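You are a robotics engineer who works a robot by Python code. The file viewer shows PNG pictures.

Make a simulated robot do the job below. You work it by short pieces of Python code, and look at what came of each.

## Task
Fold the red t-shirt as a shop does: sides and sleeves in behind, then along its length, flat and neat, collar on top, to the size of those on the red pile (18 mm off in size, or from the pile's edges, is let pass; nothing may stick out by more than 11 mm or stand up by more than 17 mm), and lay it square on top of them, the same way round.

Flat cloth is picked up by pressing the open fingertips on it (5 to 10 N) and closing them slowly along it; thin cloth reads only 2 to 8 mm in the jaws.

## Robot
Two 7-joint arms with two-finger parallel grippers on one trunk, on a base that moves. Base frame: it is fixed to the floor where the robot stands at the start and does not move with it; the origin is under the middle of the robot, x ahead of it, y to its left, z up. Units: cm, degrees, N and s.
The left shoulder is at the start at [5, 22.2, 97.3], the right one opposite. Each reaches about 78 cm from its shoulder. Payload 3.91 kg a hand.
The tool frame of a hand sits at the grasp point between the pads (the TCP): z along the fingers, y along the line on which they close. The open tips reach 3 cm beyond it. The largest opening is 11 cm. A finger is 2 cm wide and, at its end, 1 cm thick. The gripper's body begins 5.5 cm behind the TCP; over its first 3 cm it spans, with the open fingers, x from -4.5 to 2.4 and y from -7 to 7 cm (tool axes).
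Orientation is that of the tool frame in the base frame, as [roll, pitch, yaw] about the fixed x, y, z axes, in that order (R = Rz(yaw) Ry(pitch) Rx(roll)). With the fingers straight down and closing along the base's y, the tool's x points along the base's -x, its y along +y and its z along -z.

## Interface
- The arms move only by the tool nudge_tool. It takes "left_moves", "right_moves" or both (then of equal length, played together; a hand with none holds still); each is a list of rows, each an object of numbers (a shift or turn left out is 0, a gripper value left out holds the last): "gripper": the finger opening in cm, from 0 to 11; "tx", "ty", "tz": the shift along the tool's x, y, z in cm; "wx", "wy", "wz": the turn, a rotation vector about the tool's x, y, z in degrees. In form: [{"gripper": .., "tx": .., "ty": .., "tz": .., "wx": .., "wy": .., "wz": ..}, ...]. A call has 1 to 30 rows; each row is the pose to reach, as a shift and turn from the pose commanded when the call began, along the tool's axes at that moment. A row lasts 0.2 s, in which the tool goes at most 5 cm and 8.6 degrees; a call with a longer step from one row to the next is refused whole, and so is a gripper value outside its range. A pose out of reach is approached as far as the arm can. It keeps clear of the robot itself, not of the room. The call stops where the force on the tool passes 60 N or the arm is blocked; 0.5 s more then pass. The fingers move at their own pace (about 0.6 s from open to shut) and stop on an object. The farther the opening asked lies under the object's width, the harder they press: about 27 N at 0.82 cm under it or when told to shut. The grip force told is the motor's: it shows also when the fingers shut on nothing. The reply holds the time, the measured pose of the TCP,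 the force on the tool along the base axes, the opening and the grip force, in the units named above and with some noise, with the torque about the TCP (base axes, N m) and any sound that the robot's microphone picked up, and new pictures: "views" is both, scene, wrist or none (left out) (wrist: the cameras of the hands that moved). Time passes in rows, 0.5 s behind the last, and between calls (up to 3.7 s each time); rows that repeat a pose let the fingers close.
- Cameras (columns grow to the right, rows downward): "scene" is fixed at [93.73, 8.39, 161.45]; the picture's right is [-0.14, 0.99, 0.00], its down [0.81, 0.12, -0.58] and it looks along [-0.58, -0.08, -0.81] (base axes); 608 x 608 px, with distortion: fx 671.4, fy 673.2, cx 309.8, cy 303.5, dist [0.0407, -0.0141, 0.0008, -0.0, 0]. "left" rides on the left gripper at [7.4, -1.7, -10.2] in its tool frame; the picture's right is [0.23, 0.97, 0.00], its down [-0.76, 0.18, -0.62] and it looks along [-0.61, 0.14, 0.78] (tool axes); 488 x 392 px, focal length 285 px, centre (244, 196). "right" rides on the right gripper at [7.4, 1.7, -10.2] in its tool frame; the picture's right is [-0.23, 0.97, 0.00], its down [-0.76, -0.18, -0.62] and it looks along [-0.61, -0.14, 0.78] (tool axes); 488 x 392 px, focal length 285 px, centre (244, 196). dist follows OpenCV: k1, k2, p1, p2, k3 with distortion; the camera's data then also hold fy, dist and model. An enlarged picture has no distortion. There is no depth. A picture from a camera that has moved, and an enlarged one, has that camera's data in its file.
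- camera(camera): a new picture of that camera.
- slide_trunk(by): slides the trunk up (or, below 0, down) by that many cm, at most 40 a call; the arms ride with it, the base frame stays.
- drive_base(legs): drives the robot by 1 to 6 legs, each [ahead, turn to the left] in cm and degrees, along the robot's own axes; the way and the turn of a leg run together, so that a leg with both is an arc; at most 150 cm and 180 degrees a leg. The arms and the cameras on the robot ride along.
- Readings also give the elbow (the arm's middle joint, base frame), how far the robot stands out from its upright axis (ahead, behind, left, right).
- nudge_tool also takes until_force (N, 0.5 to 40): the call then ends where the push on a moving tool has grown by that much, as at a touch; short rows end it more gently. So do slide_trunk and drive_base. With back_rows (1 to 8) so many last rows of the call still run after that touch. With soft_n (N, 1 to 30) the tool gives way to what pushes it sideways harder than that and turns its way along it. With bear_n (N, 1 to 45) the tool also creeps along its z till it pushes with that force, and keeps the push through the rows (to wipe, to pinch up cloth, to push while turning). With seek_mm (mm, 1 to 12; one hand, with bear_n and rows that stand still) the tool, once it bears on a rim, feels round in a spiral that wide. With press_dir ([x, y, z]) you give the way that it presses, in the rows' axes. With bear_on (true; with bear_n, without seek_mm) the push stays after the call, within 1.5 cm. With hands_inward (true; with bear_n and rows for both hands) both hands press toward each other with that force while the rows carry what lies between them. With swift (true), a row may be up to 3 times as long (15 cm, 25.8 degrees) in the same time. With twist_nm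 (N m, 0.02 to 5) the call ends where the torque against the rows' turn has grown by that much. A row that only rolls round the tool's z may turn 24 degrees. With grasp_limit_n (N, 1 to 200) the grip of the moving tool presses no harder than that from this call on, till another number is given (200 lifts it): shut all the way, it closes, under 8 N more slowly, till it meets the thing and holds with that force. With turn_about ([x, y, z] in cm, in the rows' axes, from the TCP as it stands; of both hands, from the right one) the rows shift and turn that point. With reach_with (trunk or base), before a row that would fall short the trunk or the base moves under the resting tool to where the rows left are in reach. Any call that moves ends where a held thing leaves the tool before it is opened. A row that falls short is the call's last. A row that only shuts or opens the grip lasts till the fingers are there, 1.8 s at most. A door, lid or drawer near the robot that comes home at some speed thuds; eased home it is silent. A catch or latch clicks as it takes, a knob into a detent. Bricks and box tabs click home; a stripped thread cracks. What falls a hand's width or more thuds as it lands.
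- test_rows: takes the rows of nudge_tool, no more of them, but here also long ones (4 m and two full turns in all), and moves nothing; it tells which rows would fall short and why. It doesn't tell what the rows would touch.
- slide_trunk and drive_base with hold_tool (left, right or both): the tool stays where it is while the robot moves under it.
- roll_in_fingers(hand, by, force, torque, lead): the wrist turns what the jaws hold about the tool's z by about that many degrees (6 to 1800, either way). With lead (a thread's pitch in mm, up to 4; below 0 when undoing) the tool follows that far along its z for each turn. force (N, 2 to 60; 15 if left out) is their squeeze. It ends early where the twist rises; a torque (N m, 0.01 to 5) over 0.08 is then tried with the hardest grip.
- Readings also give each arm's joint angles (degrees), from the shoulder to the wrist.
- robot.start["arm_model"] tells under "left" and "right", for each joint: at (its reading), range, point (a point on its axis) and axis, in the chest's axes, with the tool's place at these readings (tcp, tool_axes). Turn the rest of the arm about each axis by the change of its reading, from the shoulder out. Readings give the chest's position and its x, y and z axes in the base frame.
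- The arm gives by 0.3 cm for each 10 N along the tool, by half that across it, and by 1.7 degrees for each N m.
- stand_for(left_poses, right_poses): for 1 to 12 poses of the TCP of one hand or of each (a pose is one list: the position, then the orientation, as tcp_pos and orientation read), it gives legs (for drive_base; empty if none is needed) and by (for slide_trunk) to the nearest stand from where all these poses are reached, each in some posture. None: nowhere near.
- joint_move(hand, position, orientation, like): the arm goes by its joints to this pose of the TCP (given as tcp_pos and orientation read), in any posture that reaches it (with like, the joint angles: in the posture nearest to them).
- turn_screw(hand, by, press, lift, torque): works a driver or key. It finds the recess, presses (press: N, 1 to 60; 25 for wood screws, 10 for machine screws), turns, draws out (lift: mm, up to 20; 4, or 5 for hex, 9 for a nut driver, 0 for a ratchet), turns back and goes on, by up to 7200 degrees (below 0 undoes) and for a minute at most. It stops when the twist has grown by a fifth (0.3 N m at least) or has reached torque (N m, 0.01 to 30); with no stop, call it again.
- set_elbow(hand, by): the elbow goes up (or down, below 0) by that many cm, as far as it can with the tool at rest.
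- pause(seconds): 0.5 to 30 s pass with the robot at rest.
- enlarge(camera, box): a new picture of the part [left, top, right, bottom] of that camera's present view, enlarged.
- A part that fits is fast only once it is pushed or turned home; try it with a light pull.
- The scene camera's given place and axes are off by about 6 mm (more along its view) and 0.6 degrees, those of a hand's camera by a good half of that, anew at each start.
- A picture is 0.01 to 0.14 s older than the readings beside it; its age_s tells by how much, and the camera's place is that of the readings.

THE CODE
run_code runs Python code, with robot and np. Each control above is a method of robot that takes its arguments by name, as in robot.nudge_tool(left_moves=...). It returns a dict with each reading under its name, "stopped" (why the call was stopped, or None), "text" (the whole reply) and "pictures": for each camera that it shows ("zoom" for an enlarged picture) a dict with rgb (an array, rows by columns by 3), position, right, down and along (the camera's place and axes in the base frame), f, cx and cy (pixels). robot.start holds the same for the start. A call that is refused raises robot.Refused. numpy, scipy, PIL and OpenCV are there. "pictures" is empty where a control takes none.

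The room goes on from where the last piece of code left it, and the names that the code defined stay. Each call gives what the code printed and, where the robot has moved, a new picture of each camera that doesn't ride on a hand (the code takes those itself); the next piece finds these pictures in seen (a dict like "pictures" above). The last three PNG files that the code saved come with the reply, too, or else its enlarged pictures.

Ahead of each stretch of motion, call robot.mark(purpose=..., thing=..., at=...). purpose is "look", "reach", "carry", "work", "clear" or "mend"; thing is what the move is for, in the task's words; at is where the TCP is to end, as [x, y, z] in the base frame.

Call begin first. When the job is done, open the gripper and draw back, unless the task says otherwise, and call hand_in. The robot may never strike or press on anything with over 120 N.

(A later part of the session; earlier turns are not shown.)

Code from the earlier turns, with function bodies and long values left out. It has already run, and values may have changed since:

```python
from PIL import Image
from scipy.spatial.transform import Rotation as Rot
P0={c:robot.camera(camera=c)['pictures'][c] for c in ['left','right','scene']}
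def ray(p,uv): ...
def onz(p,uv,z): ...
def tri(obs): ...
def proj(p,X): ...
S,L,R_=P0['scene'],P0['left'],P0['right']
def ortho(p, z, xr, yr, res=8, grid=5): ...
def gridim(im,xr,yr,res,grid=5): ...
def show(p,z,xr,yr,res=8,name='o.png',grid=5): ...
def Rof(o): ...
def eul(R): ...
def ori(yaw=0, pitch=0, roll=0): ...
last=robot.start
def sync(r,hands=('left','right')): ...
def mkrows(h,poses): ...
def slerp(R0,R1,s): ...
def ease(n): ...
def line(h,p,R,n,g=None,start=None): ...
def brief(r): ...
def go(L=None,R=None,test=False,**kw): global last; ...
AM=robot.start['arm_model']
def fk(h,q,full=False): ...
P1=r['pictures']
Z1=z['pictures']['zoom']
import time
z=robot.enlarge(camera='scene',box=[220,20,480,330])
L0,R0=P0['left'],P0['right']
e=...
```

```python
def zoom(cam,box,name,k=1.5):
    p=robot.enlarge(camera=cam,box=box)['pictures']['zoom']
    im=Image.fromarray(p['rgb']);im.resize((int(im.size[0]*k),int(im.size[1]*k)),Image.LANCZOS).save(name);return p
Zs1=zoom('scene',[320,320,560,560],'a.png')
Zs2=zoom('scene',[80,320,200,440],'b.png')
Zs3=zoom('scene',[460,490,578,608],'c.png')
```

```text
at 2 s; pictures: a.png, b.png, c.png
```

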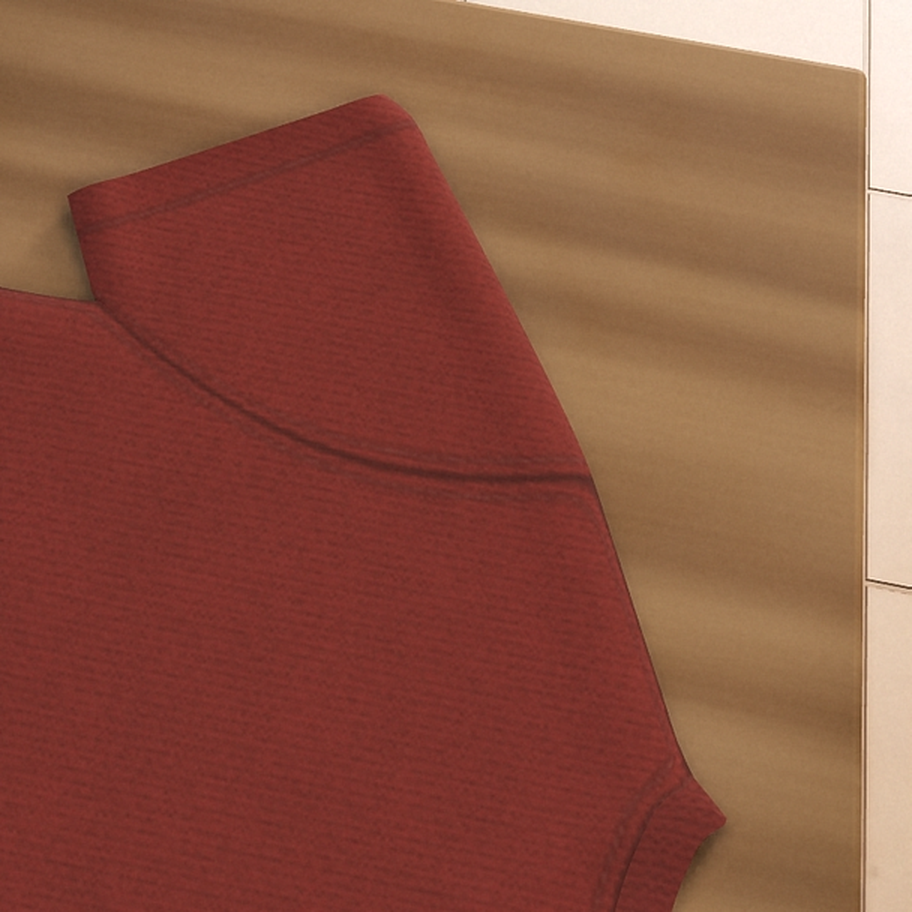

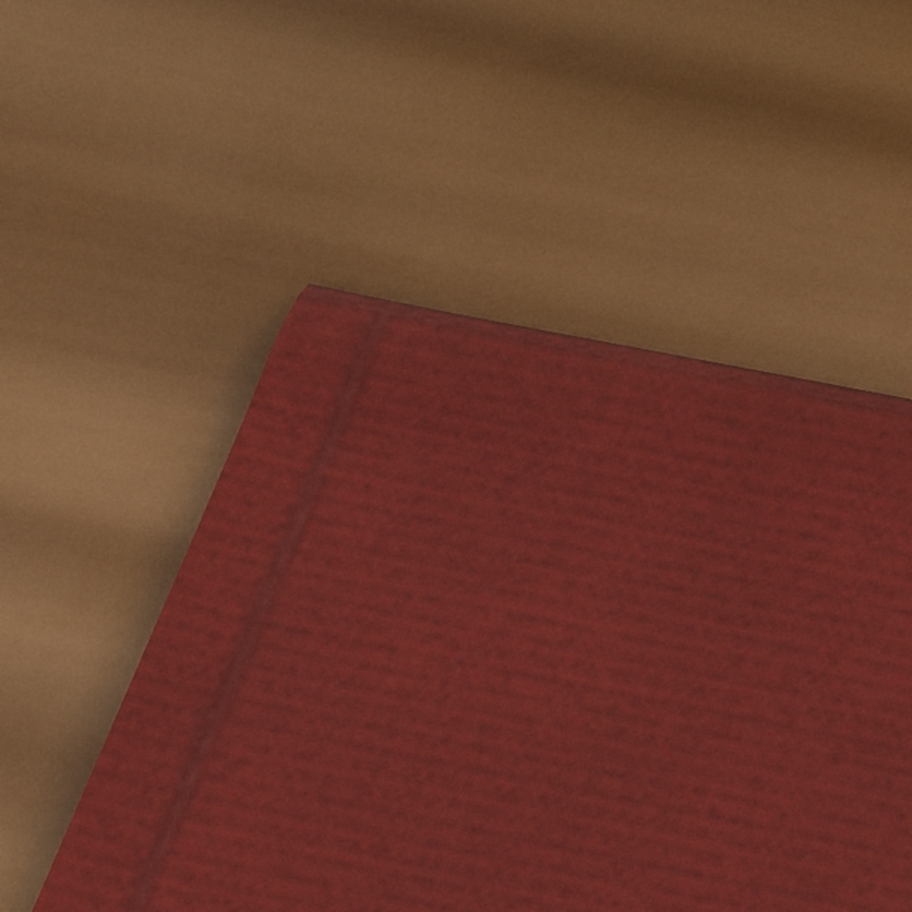

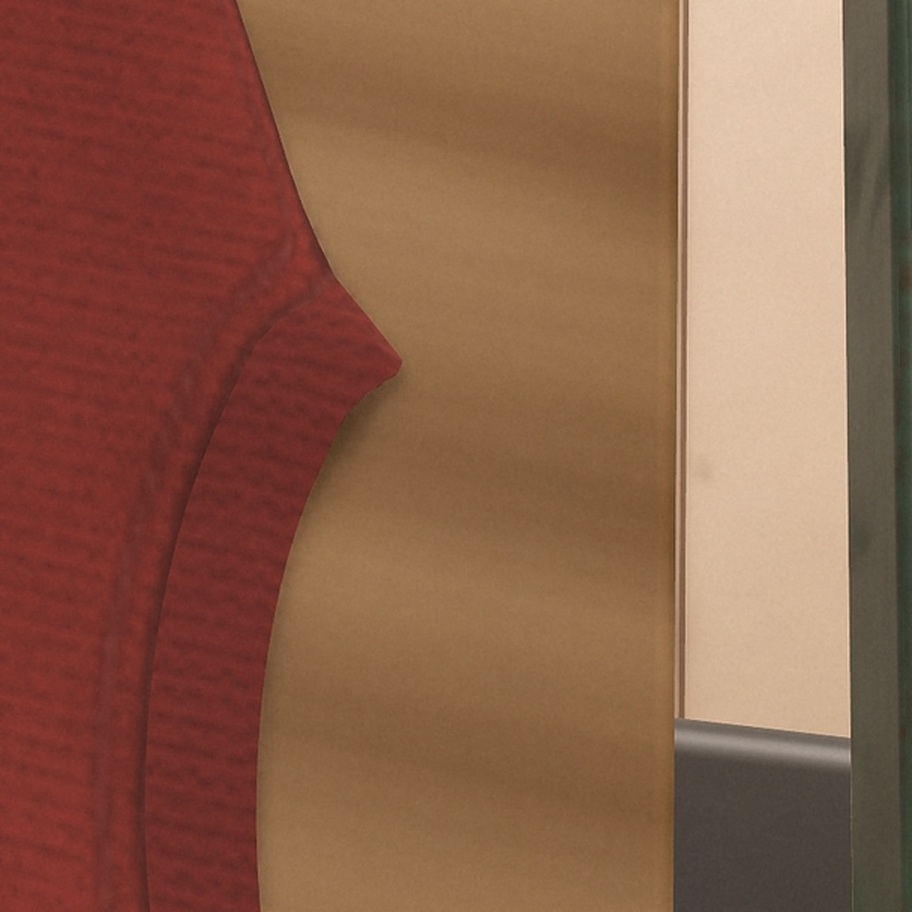

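```python
Zl1=zoom('left',[170,20,380,190],'a.png',2)
Zl2=zoom('left',[0,10,150,130],'b.png',2)
Zr2=zoom('right',[250,30,488,170],'c.png',2)
print(Zl1['rgb'].shape,Zl2['rgb'].shape,Zr2['rgb'].shape)
```

```text
(392, 488, 3) (392, 488, 3) (392, 488, 3)
at 2 s; pictures: a.png, b.png, c.png
```

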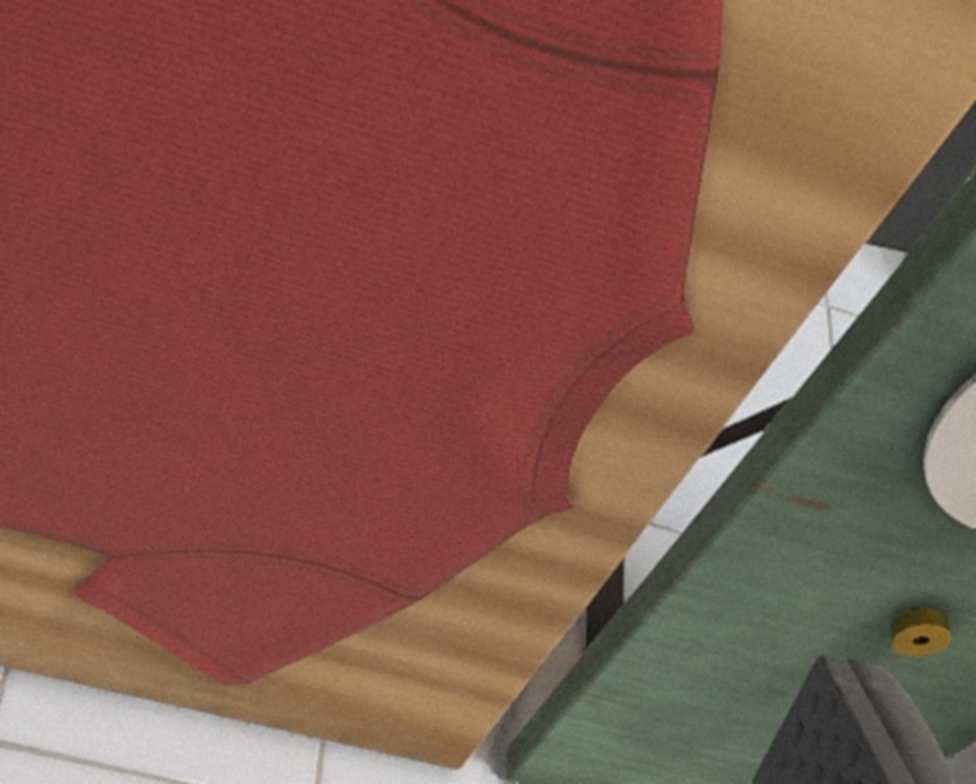

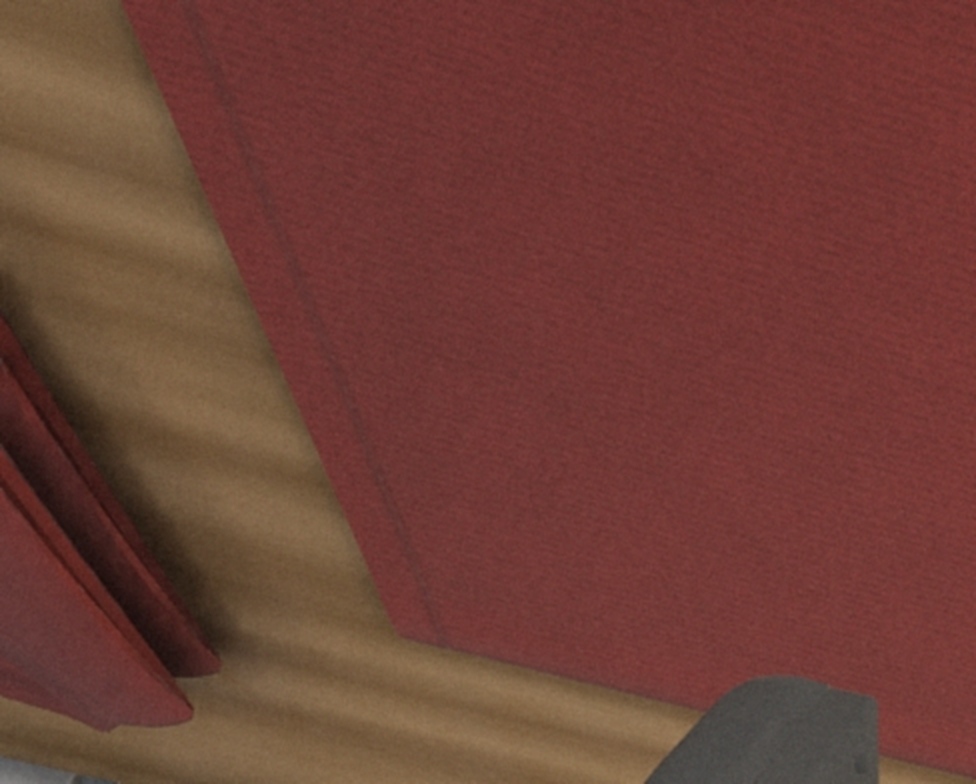

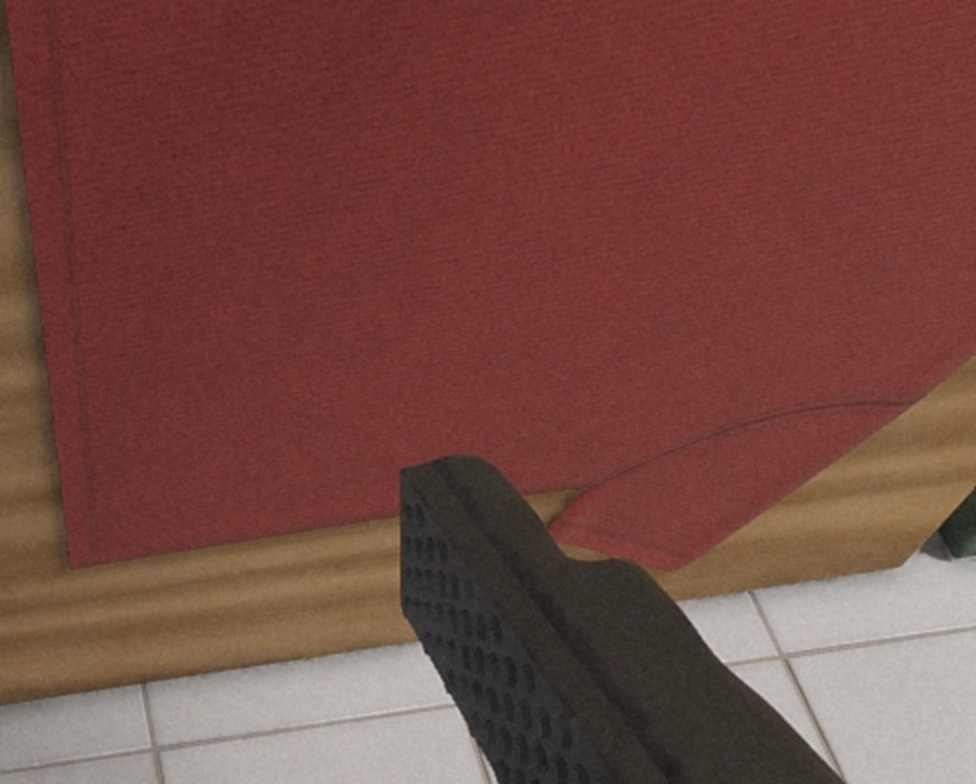

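```python
Zs4=zoom('scene',[330,0,530,200],'a.png')
Zs5=zoom('scene',[40,0,180,140],'b.png')
for h in ('left','right'):
    p,Rr=np.array(last[h+'_tcp_pos']),Rof(last[h+'_orientation'])
    for s in (-1,1):
        for x in (-1,1):
            X=p+Rr.apply([x,s*5.5,3]);print(h,s,x,X.round(2),(proj(Zs4 if h=='left' else Zs5,X)[0]*1.5).round(1))
```

```text
left -1 -1 [ 47.19   6.51 119.72] [148.6 700.5]
left -1 1 [ 45.38   6.51 118.87] [154.5 672. ]
left 1 -1 [ 47.18  17.51 119.7 ] [710.5 755.8]
left 1 1 [ 45.37  17.51 118.85] [700.6 725.4]
right -1 -1 [ 47.24 -29.51 119.72] [-375.8  759.1]
right -1 1 [ 45.42 -29.51 118.88] [-302.4  725.5]
right 1 -1 [ 47.21 -18.51 119.73] [356.2 828.6]
right 1 1 [ 45.4  -18.51 118.9 ] [411.  792.7]
at 2 s; pictures: a.png, b.png
```

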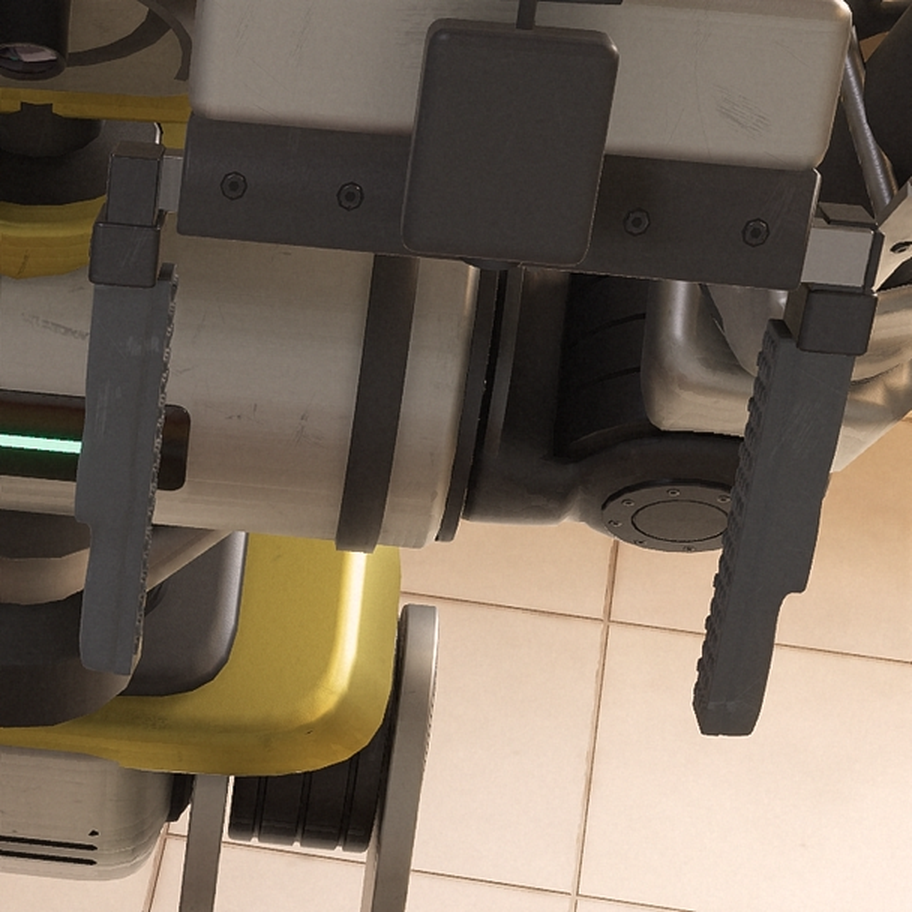

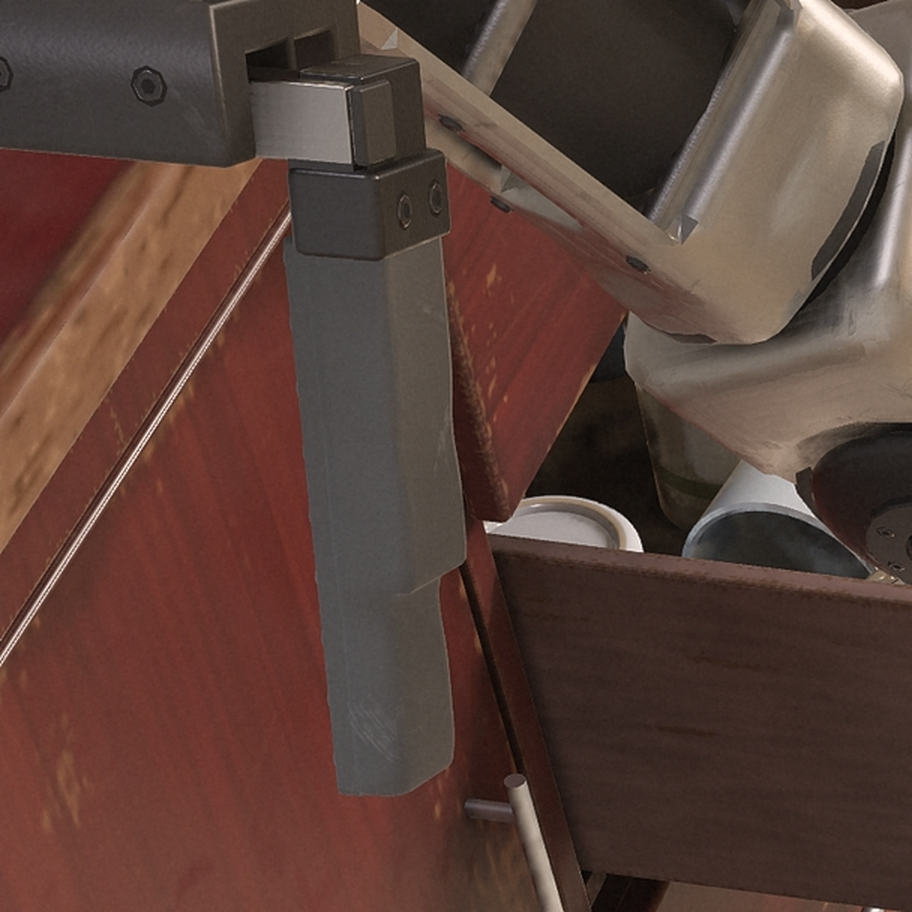

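```python
from scipy.optimize import least_squares
CAL={c:np.zeros(6) for c in ('scene','left','right')}
def cal(p,c,d=None):
    d=CAL[c] if d is None else d
    B=np.array([p['right'],p['down'],p['along']],float).T
    q=dict(p);q['position']=np.array(p['position'])+B@d[3:]
    B2=B@Rot.from_rotvec(np.radians(d[:3])).as_matrix()
    q['right'],q['down'],q['along']=B2.T;return q
def px(u,v,k): return ((u+.5)/k-.5,(v+.5)/k-.5)
OBS=[] # name, cam, pic, uv, sigma(px)
def add(cam,p,k,sig,**f):
    for n,uv in f.items(): OBS.append((n,cam,p,px(*uv,k),sig))
add('scene',Zs1,1.5,2,cuffN=(68,195),armN=(100,302),tipN=(385,95),shN=(592,478),neckN=(726,822),tabNL=(866,72))
add('scene',Zs2,1.5,3,hemN=(308,285))
add('left',Zl1,2,1.5,shN=(717,72),neckN=(694,329),neckF=(573,507),shF=(418,599),tipF=(235,686),cuffF=(77,594),armF=(108,556),tabFL=(460,769))
add('left',Zl2,2,2,hemF=(400,636))
add('right',Zr2,2,1.5,hemF=(70,567),armF=(583,488),tipF=(675,570),shF=(917,402),tabFL=(900,567))
add('left',L0,3,.8,cuffN=(558,493),tipN=(765,440),hemN=(16,419),armN=(575,548))
add('left',L0,3,1.5,tabNL=(1077,438))
add('right',R0,1,.8,hemN=(238.5,199))
FIX=[]
def tipw(r,h,s,x): return np.array(r[h+'_tcp_pos'])+Rof(r[h+'_orientation']).apply([x,s*r[h+'_finger_gap']/2,3])
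FIX+=[('scene',Zs4,px(135,673,1.5),tipw(last,'left',-1,-1),4),('scene',Zs4,px(698,733,1.5),tipw(last,'left',1,-1),4),('scene',Zs5,px(338,794,1.5),tipw(last,'right',1,-1),6)]
def bundle(ztab=None):
    names=sorted({o[0] for o in OBS});X0=[]
    for n in names:
        o=[o for o in OBS if o[0]==n][0];X0.append(onz(o[2],o[3],86.5))
    def f(v):
        C={c:v[6*i:6*i+6] for i,c in enumerate(('scene','left','right'))};zt=v[18];X=dict(zip(names,v[19:].reshape(-1,3)));r=[]
        for c in C:
            k=1 if c=='scene' else .55
            r+=list(C[c][:3]/(.45*k))+list(C[c][3:]/(np.array([.45,.45,.8])*k))
        for n,c,p,uv,s in OBS: r+=list((proj(cal(p,c,C[c]),X[n])[0]-uv)/s)
        for c,p,uv,P,s in FIX: r+=list((proj(cal(p,c,C[c]),P)[0]-uv)/s)
        for n in names:
            if n.startswith('tab'): r.append((X[n][2]-zt+.1)/.15)
            elif not n.startswith('_'): r.append((X[n][2]-zt-(.25 if n[:2] in('sh','ar','he') else .5))/.25)
        if ztab: r.append((zt-ztab)/.05)
        return np.array(r)
    s=least_squares(f,np.r_[np.zeros(18),86.3,np.ravel(X0)]);v=s.x
    for i,c in enumerate(('scene','left','right')): CAL[c]=v[6*i:6*i+6];print(c,CAL[c].round(2))
    cov=np.linalg.inv(s.jac.T@s.jac)
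    print('ztab',v[18].round(2),np.sqrt(cov[18,18]).round(2),'cost',s.cost,len(s.fun))
    return dict(zip(names,v[19:].reshape(-1,3))),v[18]
F,ZT=bundle()
for n in F: print(n,F[n].round(2))
```

```text
scene [-0.34  0.06 -0.11  0.22  0.14 -0.07]
left [-0.06 -0.15  0.07 -0.07 -0.06 -0.25]
right [ 0.04  0.09 -0.19  0.03  0.02 -0.15]
ztab 85.91 0.31 cost 4.076849809910768 92
armF [92.14  5.17 86.13]
armN [55.02  7.66 86.24]
cuffF [95.8   3.68 86.41]
cuffN [51.34  6.22 86.46]
hemF [ 89.8  -24.17  86.16]
hemN [ 53.3  -21.79  86.21]
neckF [80.41 26.75 86.41]
neckN [69.02 27.5  86.3 ]
shF [90.24 21.73 86.22]
shN [58.93 23.63 86.31]
tabFL [108.11  29.22  85.82]
tabNL [42.09 33.08 85.81]
tipF [102.47  13.3   86.3 ]
tipN [45.72 16.54 86.29]
at 2 s; pictures: none, as the robot has not moved
```

```python
Zr1=zoom('right',[115,80,255,192],'a.png',2)
cl,cr=cal(Zl2,'left'),cal(Z1,'right')
print(tri([(cl,px(108,728,2)),(cr,(393,316))]),tri([(cl,px(192,712,2)),(cr,(434,294))]),tri([(cl,px(219,668,2)),(cr,(434,270))]))
show(cal(Zr1,'right'),88.8,(64,100),(-58,-24),24,'b.png',2)
show(cal(Zr1,'right'),86.5,(64,100),(-58,-24),24,'c.png',2)
```

```text
(array([ 95.04, -34.68,  88.89]), [0.11, 0.11]) (array([ 92.8 , -30.91,  89.05]), [0.13, 0.13]) (array([ 92.48, -30.65,  87.17]), [0.06, 0.06])
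at 2 s; pictures: a.png, b.png, c.png
```

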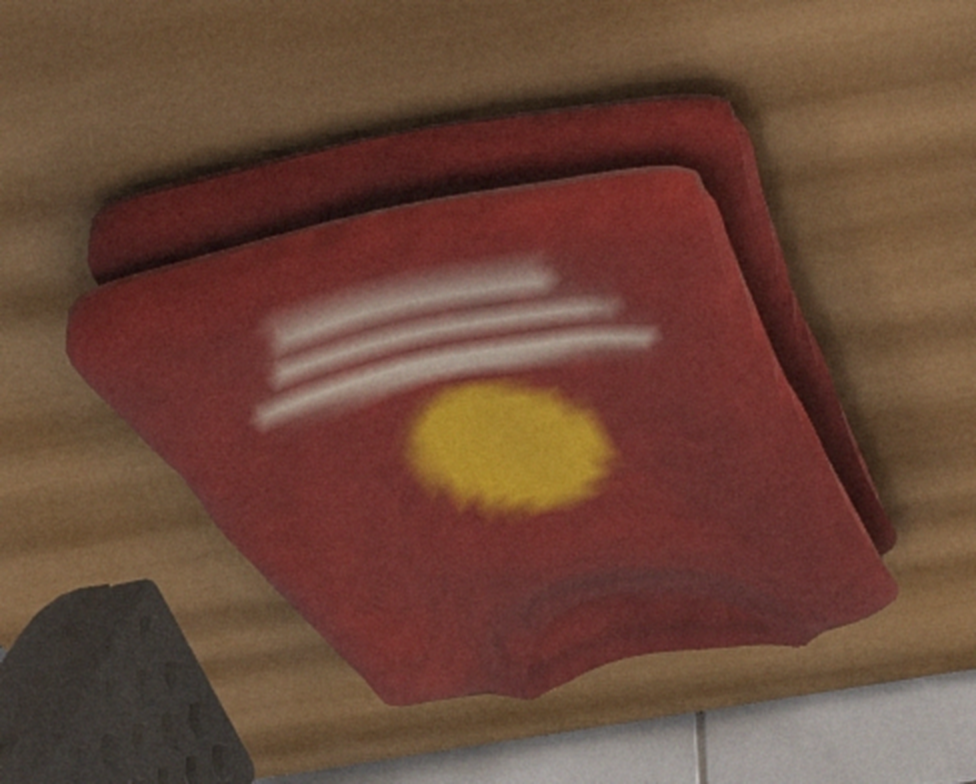

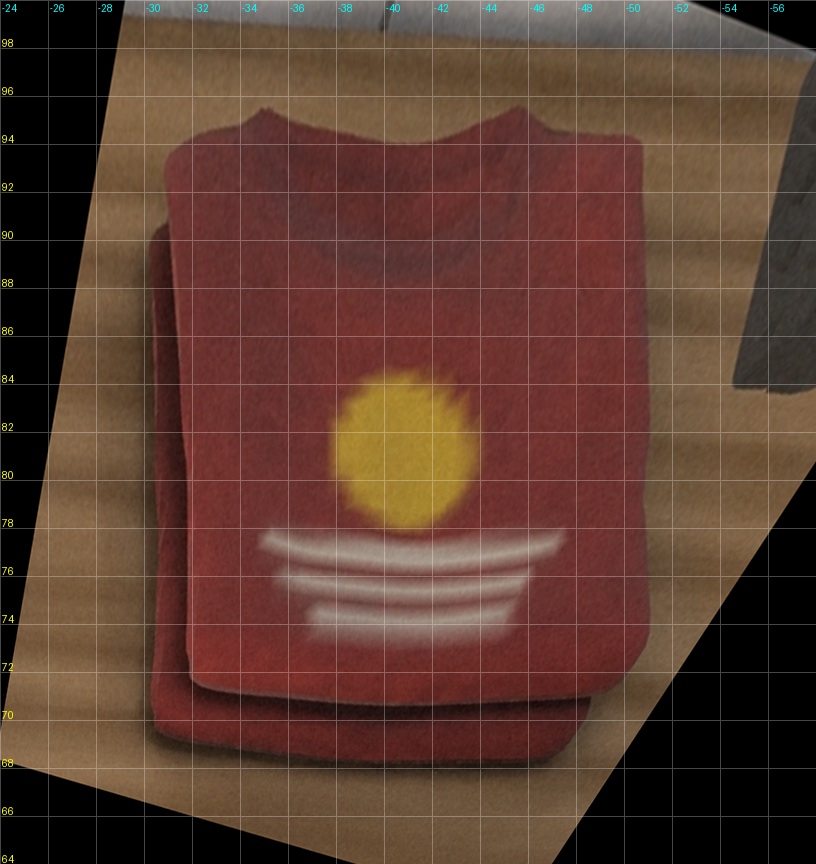

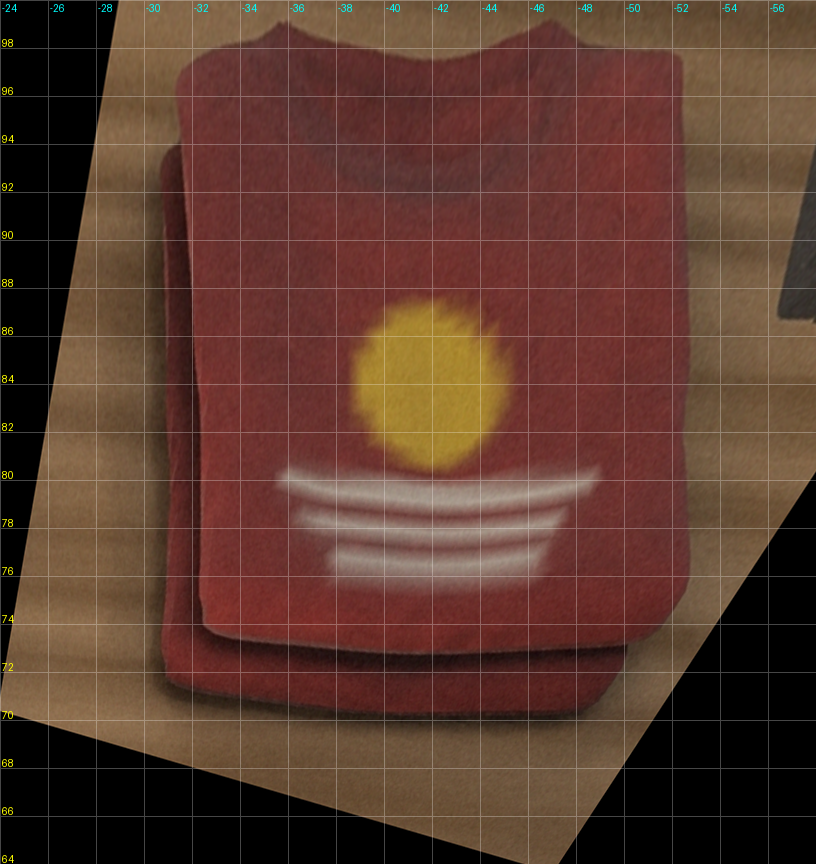

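```python
RNG=np.array(AM['left']['range'])
def to_chest(p,R,base):
    x,y,hd,cz=base;Rb=Rot.from_euler('z',hd,degrees=True)
    return Rb.inv().apply(np.array(p)-[x,y,cz]),(Rb.inv()*R)
def ik(h,p,R,q0,it=60,center=0.0,qref=None):
    q=np.array(q0,float);Rm=R.as_matrix()
    for k in range(it):
        t,Rt,pts,axs=fk(h,q,True)
        e=np.r_[p-t,20*Rot.from_matrix(Rm@Rt.T).as_rotvec()]
        J=np.vstack([np.cross(axs,t-pts).T,20*axs.T])
        mid=RNG.mean(1);half=(RNG[:,1]-RNG[:,0])/2;s=(q-mid)/half
        Ji=J.T@np.linalg.inv(J@J.T+2*np.eye(6))
        dq=Ji@e+(np.eye(7)-np.linalg.pinv(J)@J)@(-center*s**7)
        dq=np.degrees(dq);dq*=min(1,15/np.abs(dq).max())
        q=np.clip(q+dq,RNG[:,0],RNG[:,1])
        if np.abs(dq).max()<.03: break
    t,Rt=fk(h,q);return q,np.linalg.norm(p-t)+20*np.linalg.norm(Rot.from_matrix(Rm@Rt.T).as_rotvec())
def chain(h,poses,base,q0,n=5,p0=None):
    q=np.array(q0,float);t,Rt=fk(h,q);pp,Rp=t,Rot.from_matrix(Rt)
    for nm,p,R in poses:
        pc,Rc=to_chest(p,R,base);w=0
        for s in np.linspace(0,1,n+1)[1:]:
            q,e=ik(h,pp+(pc-pp)*s,slerp(Rp,Rc,s),q,center=.3);w=max(w,e)
        pp,Rp=pc,Rc
        el=fk(h,q,True)[2][3];el=Rot.from_euler('z',base[2],degrees=True).apply(el)+[base[0],base[1],base[3]]
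        print(f'{h[0]} {nm:10s} err {e:4.1f}/{w:4.1f} q',q.round(0).astype(int),'elbow',el.round(0))
    return q
TH=-3.6
U=np.array([np.cos(np.radians(TH)),np.sin(np.radians(TH)),0]);V=np.array([-U[1],U[0],0]);EZ=np.array([0,0,1.])
H0=np.array([71.55,-22.98,0])
def uv(X,H=H0): return np.array([(X-H)@U,(X-H)@V])
for n in F: print(n,uv(F[n]).round(1),end='; ')
print()
def tilt(R,axis,a): return Rot.from_rotvec(np.array(axis)*np.radians(a))*R
def tcp_of(tip,R): return np.array(tip)-R.apply([0,0,3])
def W(u,v,h,H): return H+u*U+v*V+EZ*(ZT+h)
def pose(nm,u,v,h,H,R): return (nm,tcp_of(W(u,v,h,H),R),R)
D=15;H1=H0-D*U
qL=np.array(last['left_joint angles']);qR=np.array(last['right_joint angles'])
for yawL in (90,-90):
  print('yawL',yawL)
  RL=ori(yawL+TH);RR=ori(-90+TH)
  A=(3,0,0,109);B=(22,-4,-10,109)
  q=chain('left',[pose('grasp',-25.5,37.4,0,H0,RL),pose('drag',-25.5,37.4,2,H1,RL),pose('top',-9.7,37.4,12,H1,RL)],A,qL)
  q=chain('left',[pose('top',-9.7,37.4,12,H1,RL),pose('end',5,37.4,1,H1,tilt(RL,V,35)),pose('farg',25.5,37.4,0,H1,RL),pose('ftop',9.7,37.4,12,H1,RL),pose('fend',-5,37.4,1,H1,tilt(RL,V,-35))],B,q)
q=chain('right',[pose('grasp',-16,3,0,H0,RR),pose('drag',-16,3,2,H1,RR),pose('top',-9.7,3,5,H1,RR)],A,qR)
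q=chain('right',[pose('top',-9.7,3,5,H1,RR),pose('end',-5,3,1,H1,tilt(RR,V,35)),pose('farg',16,3,0,H1,RR),pose('ftop',9.7,3,5,H1,RR),pose('fend',5,3,1,H1,tilt(RR,V,-35))],B,q)
```

```text
armF [18.8 29.4]; armN [-18.4  29.5]; cuffF [22.5 28.1]; cuffN [-22.   27.9]; hemF [18.3 -0. ]; hemN [-18.3   0. ]; neckF [ 5.7 50.2]; neckN [-5.7 50.2]; shF [15.8 45.8]; shN [-15.5  45.7]; tabFL [33.2 54.4]; tabNL [-32.9  54.1]; tipF [28.6 38.1]; tipN [-28.3  37.8]; 
yawL 90
l grasp      err  0.0/ 0.0 q [  96   39 -100   99   94  -83  146] elbow [ 32.  40. 111.]
l drag       err  0.0/ 0.0 q [ 105   53 -104  135   95  -82  167] elbow [ 27.  45. 114.]
l top        err  0.0/ 0.0 q [ 116   36 -106   93  111  -89  141] elbow [ 31.  38. 120.]
l top        err  0.7/ 0.7 q [ 134   75 -104  144  120  -97  167] elbow [ 43.  44. 115.]
l end        err  0.0/ 0.0 q [ 100   46 -113   85  122 -101  132] elbow [ 56.  33. 112.]
l farg       err  0.0/ 0.0 q [ 91  34 -95  55  93 -87 118] elbow [ 59.  27. 109.]
l ftop       err  0.0/ 0.0 q [ 119   56 -107  103  107  -94  142] elbow [ 51.  37. 117.]
l fend       err 28.6/28.6 q [  87  103 -108  144   35  -80  171] elbow [ 31.  47. 109.]
yawL -90
l grasp      err  0.0/ 0.0 q [ 95  39 -99  99  93 -84 -34] elbow [ 32.  40. 111.]
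l drag       err  0.0/ 0.0 q [100  53 -99 135  94 -85 -12] elbow [ 27.  45. 112.]
l top        err  0.0/ 0.0 q [ 113   37 -102   93  109  -92  -39] elbow [ 31.  38. 118.]
l top        err  0.7/ 0.7 q [ 124   76  -94  144  119 -100  -12] elbow [ 43.  44. 114.]
l end        err  0.0/ 0.0 q [  98   46 -110   85  121 -103  -47] elbow [ 56.  33. 111.]
l farg       err  0.0/ 0.0 q [ 91  34 -95  55  93 -87 -62] elbow [ 59.  27. 109.]
l ftop       err  0.0/ 0.0 q [ 117   56 -104  103  106  -95  -37] elbow [ 51.  37. 117.]
l fend       err 29.3/29.3 q [ 63 104 -85 144  35 -76  -5] elbow [ 31.  47. 111.]
r grasp      err  0.0/ 0.0 q [  95   34 -100   78  -85   84  -43] elbow [ 34. -37. 111.]
r drag       err  0.0/ 0.0 q [ 100   50 -100  119  -85   85  -18] elbow [ 28. -44. 112.]
r top        err  0.0/ 0.0 q [ 105   44 -101  103  -80   87  -29] elbow [ 30. -42. 114.]
r top        err  0.0/ 0.0 q [109  37 -99 136 -77  81   1] elbow [ 44. -47. 117.]
r end        err  0.0/ 0.0 q [  99   25 -109   96  -53   92  -31] elbow [ 48. -42. 112.]
r farg       err  0.0/ 0.0 q [  95   16 -100   71  -83   83  -43] elbow [ 51. -38. 111.]
r ftop       err  0.0/ 0.0 q [ 104   24 -102   90  -77   84  -32] elbow [ 48. -42. 115.]
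r fend       err  0.0/ 0.0 q [  97   35 -106  132 -130   80    7] elbow [ 45. -46. 111.]
at 2 s; pictures: none, as the robot has not moved
```

```python
def stand_of(r):
    if r['legs'] is None: return None
    x=y=h=0
    for a,t in r['legs']:
        x+=a*np.cos(np.radians(h));y+=a*np.sin(np.radians(h));h+=t
    return (round(x,1),round(y,1),round(h),r['by'])
seen_st={}
t0=time.time()
e0=list(eul(ori(0,0)));
for p,e in [([50,-85,100],e0),([55,-90,100],e0),([60,-80,100],e0),([65,-75,100],e0),([70,-65,100],e0),([40,-95,100],e0),([75,-60,95],e0),([70,-70,95],e0),([20,-100,110],e0),([70,20,135],e0),([75,20,125],e0),([78,-20,122],e0)]:
    k='left_poses' if p[1]>0 else 'right_poses'
    print(p,stand_of(robot.stand_for(**{k:[p+e]})))
for p in ([70,-30,93],[70,-35,93],[65,-45,93],[60,-50,93],[55,-55,93],[50,-60,93]):
    print('L',p,stand_of(robot.stand_for(left_poses=[p+e0])))
print(time.time()-t0)
Zc=zoom('scene',[0,0,290,290],'a.png')
Sc=cal(S,'scene')
for zz in (0,10,20,60,70,80,90): print(zz,[onz(Sc,q,zz).round(0)[:2] for q in [(155,250),(140,262),(0,165),(75,30),(208,153),(200,100),(118,90),(232,100)]])
```

```text
[50, -85, 100] (np.float64(15.0), np.float64(-15.0), 15, 20.0)
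[55, -90, 100] None
[60, -80, 100] None
[65, -75, 100] (np.float64(15.0), np.float64(-15.0), 30, 20.0)
[70, -65, 100] (np.float64(15.0), np.float64(-15.0), 30, 20.0)
[40, -95, 100] None
[75, -60, 95] (np.float64(22.5), np.float64(-7.5), 15, 10.0)
[70, -70, 95] (np.float64(15.0), np.float64(-15.0), 30, 10.0)
[20, -100, 110] None
[70, 20, 135] (np.float64(22.5), np.float64(7.5), -30, 20.0)
[75, 20, 125] (np.float64(22.5), np.float64(7.5), -30, 20.0)
[78, -20, 122] (np.float64(15.0), np.float64(-7.5), 60, 20.0)
L [70, -30, 93] (np.float64(15.0), np.float64(-7.5), -60, 0.0)
L [70, -35, 93] (np.float64(15.0), np.float64(-15.0), -60, 0.0)
L [65, -45, 93] (np.float64(15.0), np.float64(-15.0), -60, 10.0)
L [60, -50, 93] (np.float64(15.0), np.float64(-15.0), -60, 10.0)
L [55, -55, 93] (np.float64(7.5), np.float64(-15.0), -90, 0.0)
L [50, -60, 93] (np.float64(7.5), np.float64(-15.0), -90, 0.0)
3.082921028137207
0 [array([-32., -58.]), array([-27., -61.]), array([ -61., -120.]), array([-139., -121.]), array([-77., -52.]), array([-104.,  -61.]), array([-105.,  -93.]), array([-106.,  -49.])]
10 [array([-24., -54.]), array([-19., -57.]), array([ -51., -112.]), array([-125., -113.]), array([-66., -48.]), array([-92., -57.]), array([-93., -86.]), array([-94., -46.])]
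20 [array([-16., -50.]), array([-12., -52.]), array([ -41., -104.]), array([-111., -105.]), array([-56., -44.]), array([-80., -52.]), array([-81., -80.]), array([-81., -42.])]
60 [array([ 15., -33.]), array([ 18., -35.]), array([ -3., -72.]), array([-53., -73.]), array([-14., -29.]), array([-31., -35.]), array([-31., -55.]), array([-32., -28.])]
70 [array([ 23., -29.]), array([ 26., -31.]), array([  6., -64.]), array([-38., -65.]), array([ -3., -25.]), array([-18., -31.]), array([-19., -49.]), array([-19., -24.])]
80 [array([ 30., -25.]), array([ 33., -27.]), array([ 16., -56.]), array([-24., -57.]), array([  8., -22.]), array([ -6., -26.]), array([ -7., -42.]), array([ -7., -21.])]
90 [array([ 38., -21.]), array([ 40., -22.]), array([ 26., -48.]), array([ -9., -49.]), array([ 18., -18.]), array([  6., -22.]), array([  6., -36.]), array([  5., -17.])]
at 2 s; pictures: scene, a.png
```

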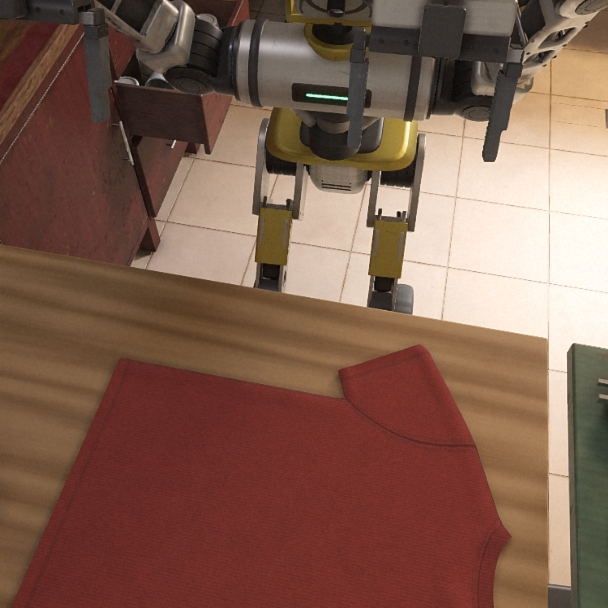

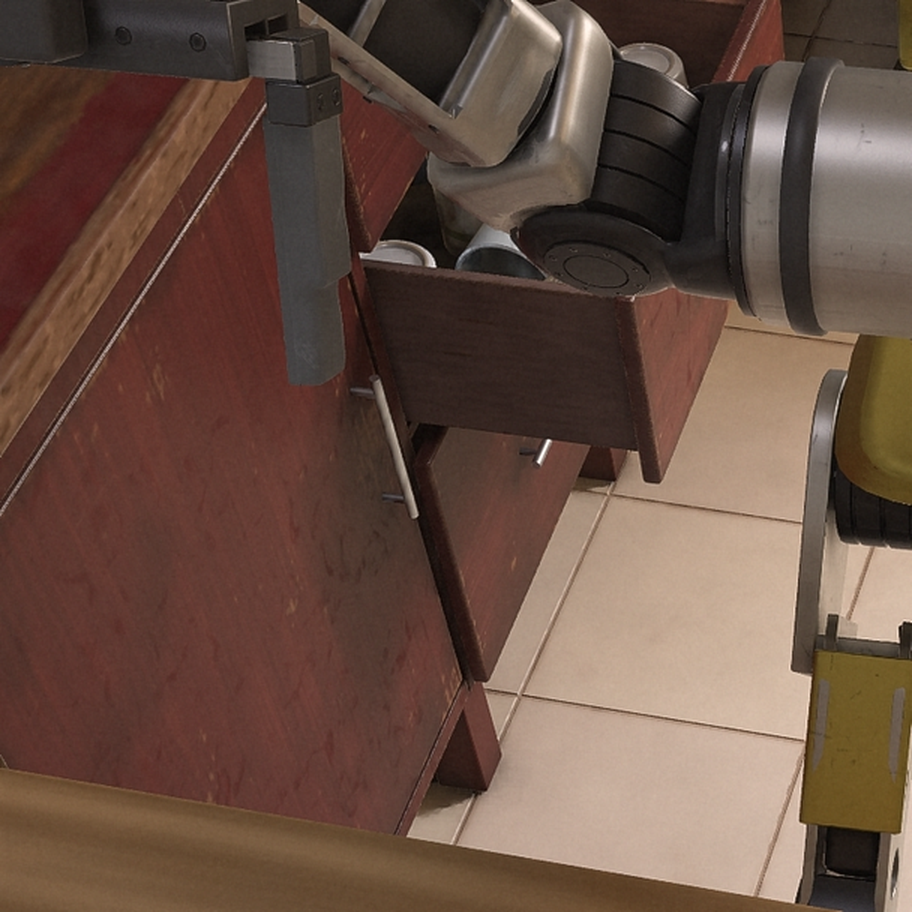

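```python
def plan(D,B,cz,B4=None,tl=25):
    H1=H0-D*U;RL=ori(-90+TH);RR=ori(-90+TH);A=(0,0,0,cz);B=(*B,cz);B4=(*B4,cz) if B4 else B
    H2=H1-20*V;R3L=tilt(ori(-180+TH),V,12);R3R=ori(-180+TH)
    Z=Rot.from_euler('z',90-TH,degrees=True);Y=[0,1,0]
    out={}
    for h,q0 in (('left',qL),('right',qR)):
        l=h=='left';ug,vg=(25.8,37.4) if l else (16.2,3);ue=4.6 if l else -5;hh=12 if l else 5
        q=chain(h,[pose('grasp',-ug,vg,0,H0,RL),pose('drag',-ug,vg,2,H1,RL),pose('top',-9.7,vg,hh,H1,RL)],A,q0)
        R3=R3L if l else R3R;u3=7 if l else -7;y4=-33.6 if l else -47.6
        q=chain(h,[pose('top',-9.7,vg,hh,H1,RL),pose('end',ue,vg,1,H1,tilt(RL,V,35)),pose('farg',ug,vg,0,H1,RL),pose('ftop',9.7,vg,hh,H1,RL),pose('fend',-ue,vg,1,H1,tilt(RL,V,-tl)),
          pose('hem',u3,2,0,H1,R3),pose('hemdrag',u3,2,2,H2,R3),pose('htop',u3,24,17,H2,R3),pose('hend',u3,45,1,H2,tilt(R3,U,-25)),pose('foldg',u3,26,0,H2,R3),pose('lift',u3,30,28,H2,R3)],B,q)
        R4=Z*R3
        q=chain(h,[('mid',tcp_of([72,y4+4,117],tilt(R4,Y,-35)),tilt(R4,Y,-35)),('far',tcp_of([95,y4,113],tilt(R4,Y,-70)),tilt(R4,Y,-70)),('laid',tcp_of([73,y4,91],tilt(R4,Y,-35)),tilt(R4,Y,-35))],B4,q)
plan(16,(21,-13,-8),116,(22,-13,-17))
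```

```text
l grasp      err  0.0/ 0.0 q [ 83  36 -95  90  84 -81 -39] elbow [ 30.  38. 113.]
l drag       err  0.0/ 0.0 q [ 84  52 -97 130  79 -83 -15] elbow [ 25.  45. 114.]
l top        err  0.0/ 0.0 q [102  36 -99  91  99 -87 -39] elbow [ 30.  38. 121.]
l top        err  1.5/ 1.5 q [ 70 101 -60 144 100 -92 -40] elbow [ 30.  38. 118.]
l end        err  0.0/ 0.0 q [  88   52 -109   79  110 -101  -61] elbow [ 52.  28. 115.]
l farg       err  0.0/ 0.0 q [ 80  36 -87  46  87 -82 -76] elbow [ 56.  21. 112.]
l ftop       err  0.0/ 0.0 q [102  68 -98 104  95 -92 -50] elbow [ 45.  33. 119.]
l fend       err  6.3/ 6.3 q [ 43 104 -78 144  38 -53 -19] elbow [ 30.  38. 120.]
l hem        err  0.0/ 1.3 q [  83    8  -96   76   96  -85 -109] elbow [ 59.   6. 112.]
l hemdrag    err 25.2/25.2 q [  81  -23  -87    8   90  -91 -126] elbow [ 53.  -9. 112.]
l htop       err  0.0/ 7.6 q [ 106   12  -97   79  117  -94 -109] elbow [ 58.   9. 124.]
l hend       err  0.0/ 0.0 q [  61   58  -69   98  102  -81 -144] elbow [ 48.  30. 108.]
l foldg      err  0.0/ 0.0 q [  83   16  -97   82   96  -84 -109] elbow [ 59.  10. 112.]
l lift       err  0.0/ 0.0 q [ 121   19  -99   78  129 -103 -115] elbow [ 55.  13. 131.]
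l mid        err  0.0/ 0.0 q [122  12 -95  87  86 -82  -1] elbow [ 59.   4. 132.]
l far        err  0.0/ 0.0 q [ 91   0 -81  49  23 -59 -18] elbow [ 61.  -4. 117.]
l laid       err  0.0/ 0.0 q [ 80   7 -91  86  44 -79   7] elbow [ 62.  -0. 111.]
r grasp      err  0.0/ 0.0 q [ 84  29 -96  66 -91  80 -49] elbow [ 32. -35. 113.]
r drag       err  0.0/ 0.0 q [ 87  48 -98 114 -96  81 -20] elbow [ 26. -43. 115.]
r top        err  0.0/ 0.0 q [ 92  42 -98  98 -90  83 -31] elbow [ 28. -41. 117.]
r top        err  0.0/ 0.0 q [  97   16 -102  128  -91   78   17] elbow [ 51. -46. 119.]
r end        err  0.0/ 0.0 q [  85   13 -105   88  -61   87  -24] elbow [ 51. -44. 113.]
r farg       err  0.0/ 0.0 q [ 85   5 -98  62 -91  80 -36] elbow [ 52. -40. 113.]
r ftop       err  0.0/ 0.0 q [  93   13 -100   86  -86   81  -22] elbow [ 51. -44. 117.]
r fend       err  0.0/ 0.0 q [  90   16 -109  116 -124   77   13] elbow [ 51. -46. 115.]
r hem        err  0.0/ 0.0 q [  86   20 -104  123 -101   79  100] elbow [ 50. -48. 114.]
r hemdrag    err  0.0/ 0.0 q [  81   67  -95  136 -102   83   66] elbow [ 32. -64. 114.]
r htop       err  0.0/ 0.0 q [118  17 -97 120 -65  79  94] elbow [ 47. -46. 130.]
r hend       err 22.6/22.6 q [  80  -23 -103   54  -91  106   92] elbow [ 51. -26. 111.]
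r foldg      err  0.0/10.6 q [  88   11 -104  117  -99   78  103] elbow [ 52. -44. 114.]
r lift       err  0.0/ 0.0 q [133   6 -91  99 -48  87  87] elbow [ 44. -40. 136.]
r mid        err  0.0/ 0.0 q [116  39 -91  90 -90  77 -54] elbow [ 36. -59. 127.]
r far        err  0.0/ 0.0 q [  95   18  -91   46 -111   26  -65] elbow [ 46. -51. 119.]
r laid       err  0.0/ 0.0 q [  81   46  -91   95 -119   55  -49] elbow [ 35. -61. 113.]
at 2 s; pictures: none, as the robot has not moved
```

```python
Hb=zoom('scene',[230,0,470,320],'a.png')
robot.mark(purpose='reach',thing='red t-shirt',at=[45,-24,122])
r=robot.slide_trunk(by=22,hold_tool='both');last=r;brief(r);sync(r)
Ha=zoom('scene',[230,0,470,320],'b.png')
```

```text
t 5.5 stopped None
left [44.99, 11.99, 121.91] [-179.9, 25.2, -180.0] F [-1.3, 4.2, -1.3] gap 11.0 gf 0.0 J [148.1, 29.4, -122.9, 104.4, 115.3, -69.9, 62.2] el [20.1, 35.4, 141.2]
right [45.01, -24.03, 121.87] [179.9, 24.8, 180.0] F [0.6, -0.4, 0.0] gap 11.0 gf 0.1 J [150.2, 49.6, -126.4, 107.5, -70.8, 76.3, -131.6] el [16.2, -43.9, 136.3]
base [-0.14, -0.42, -0.1] chest [0.0, 0.0, 119.07] [-43.5, 4.8] out [47.0, 29.0, 42.0, 51.0]
at 6 s; pictures: scene, a.png, b.png
```

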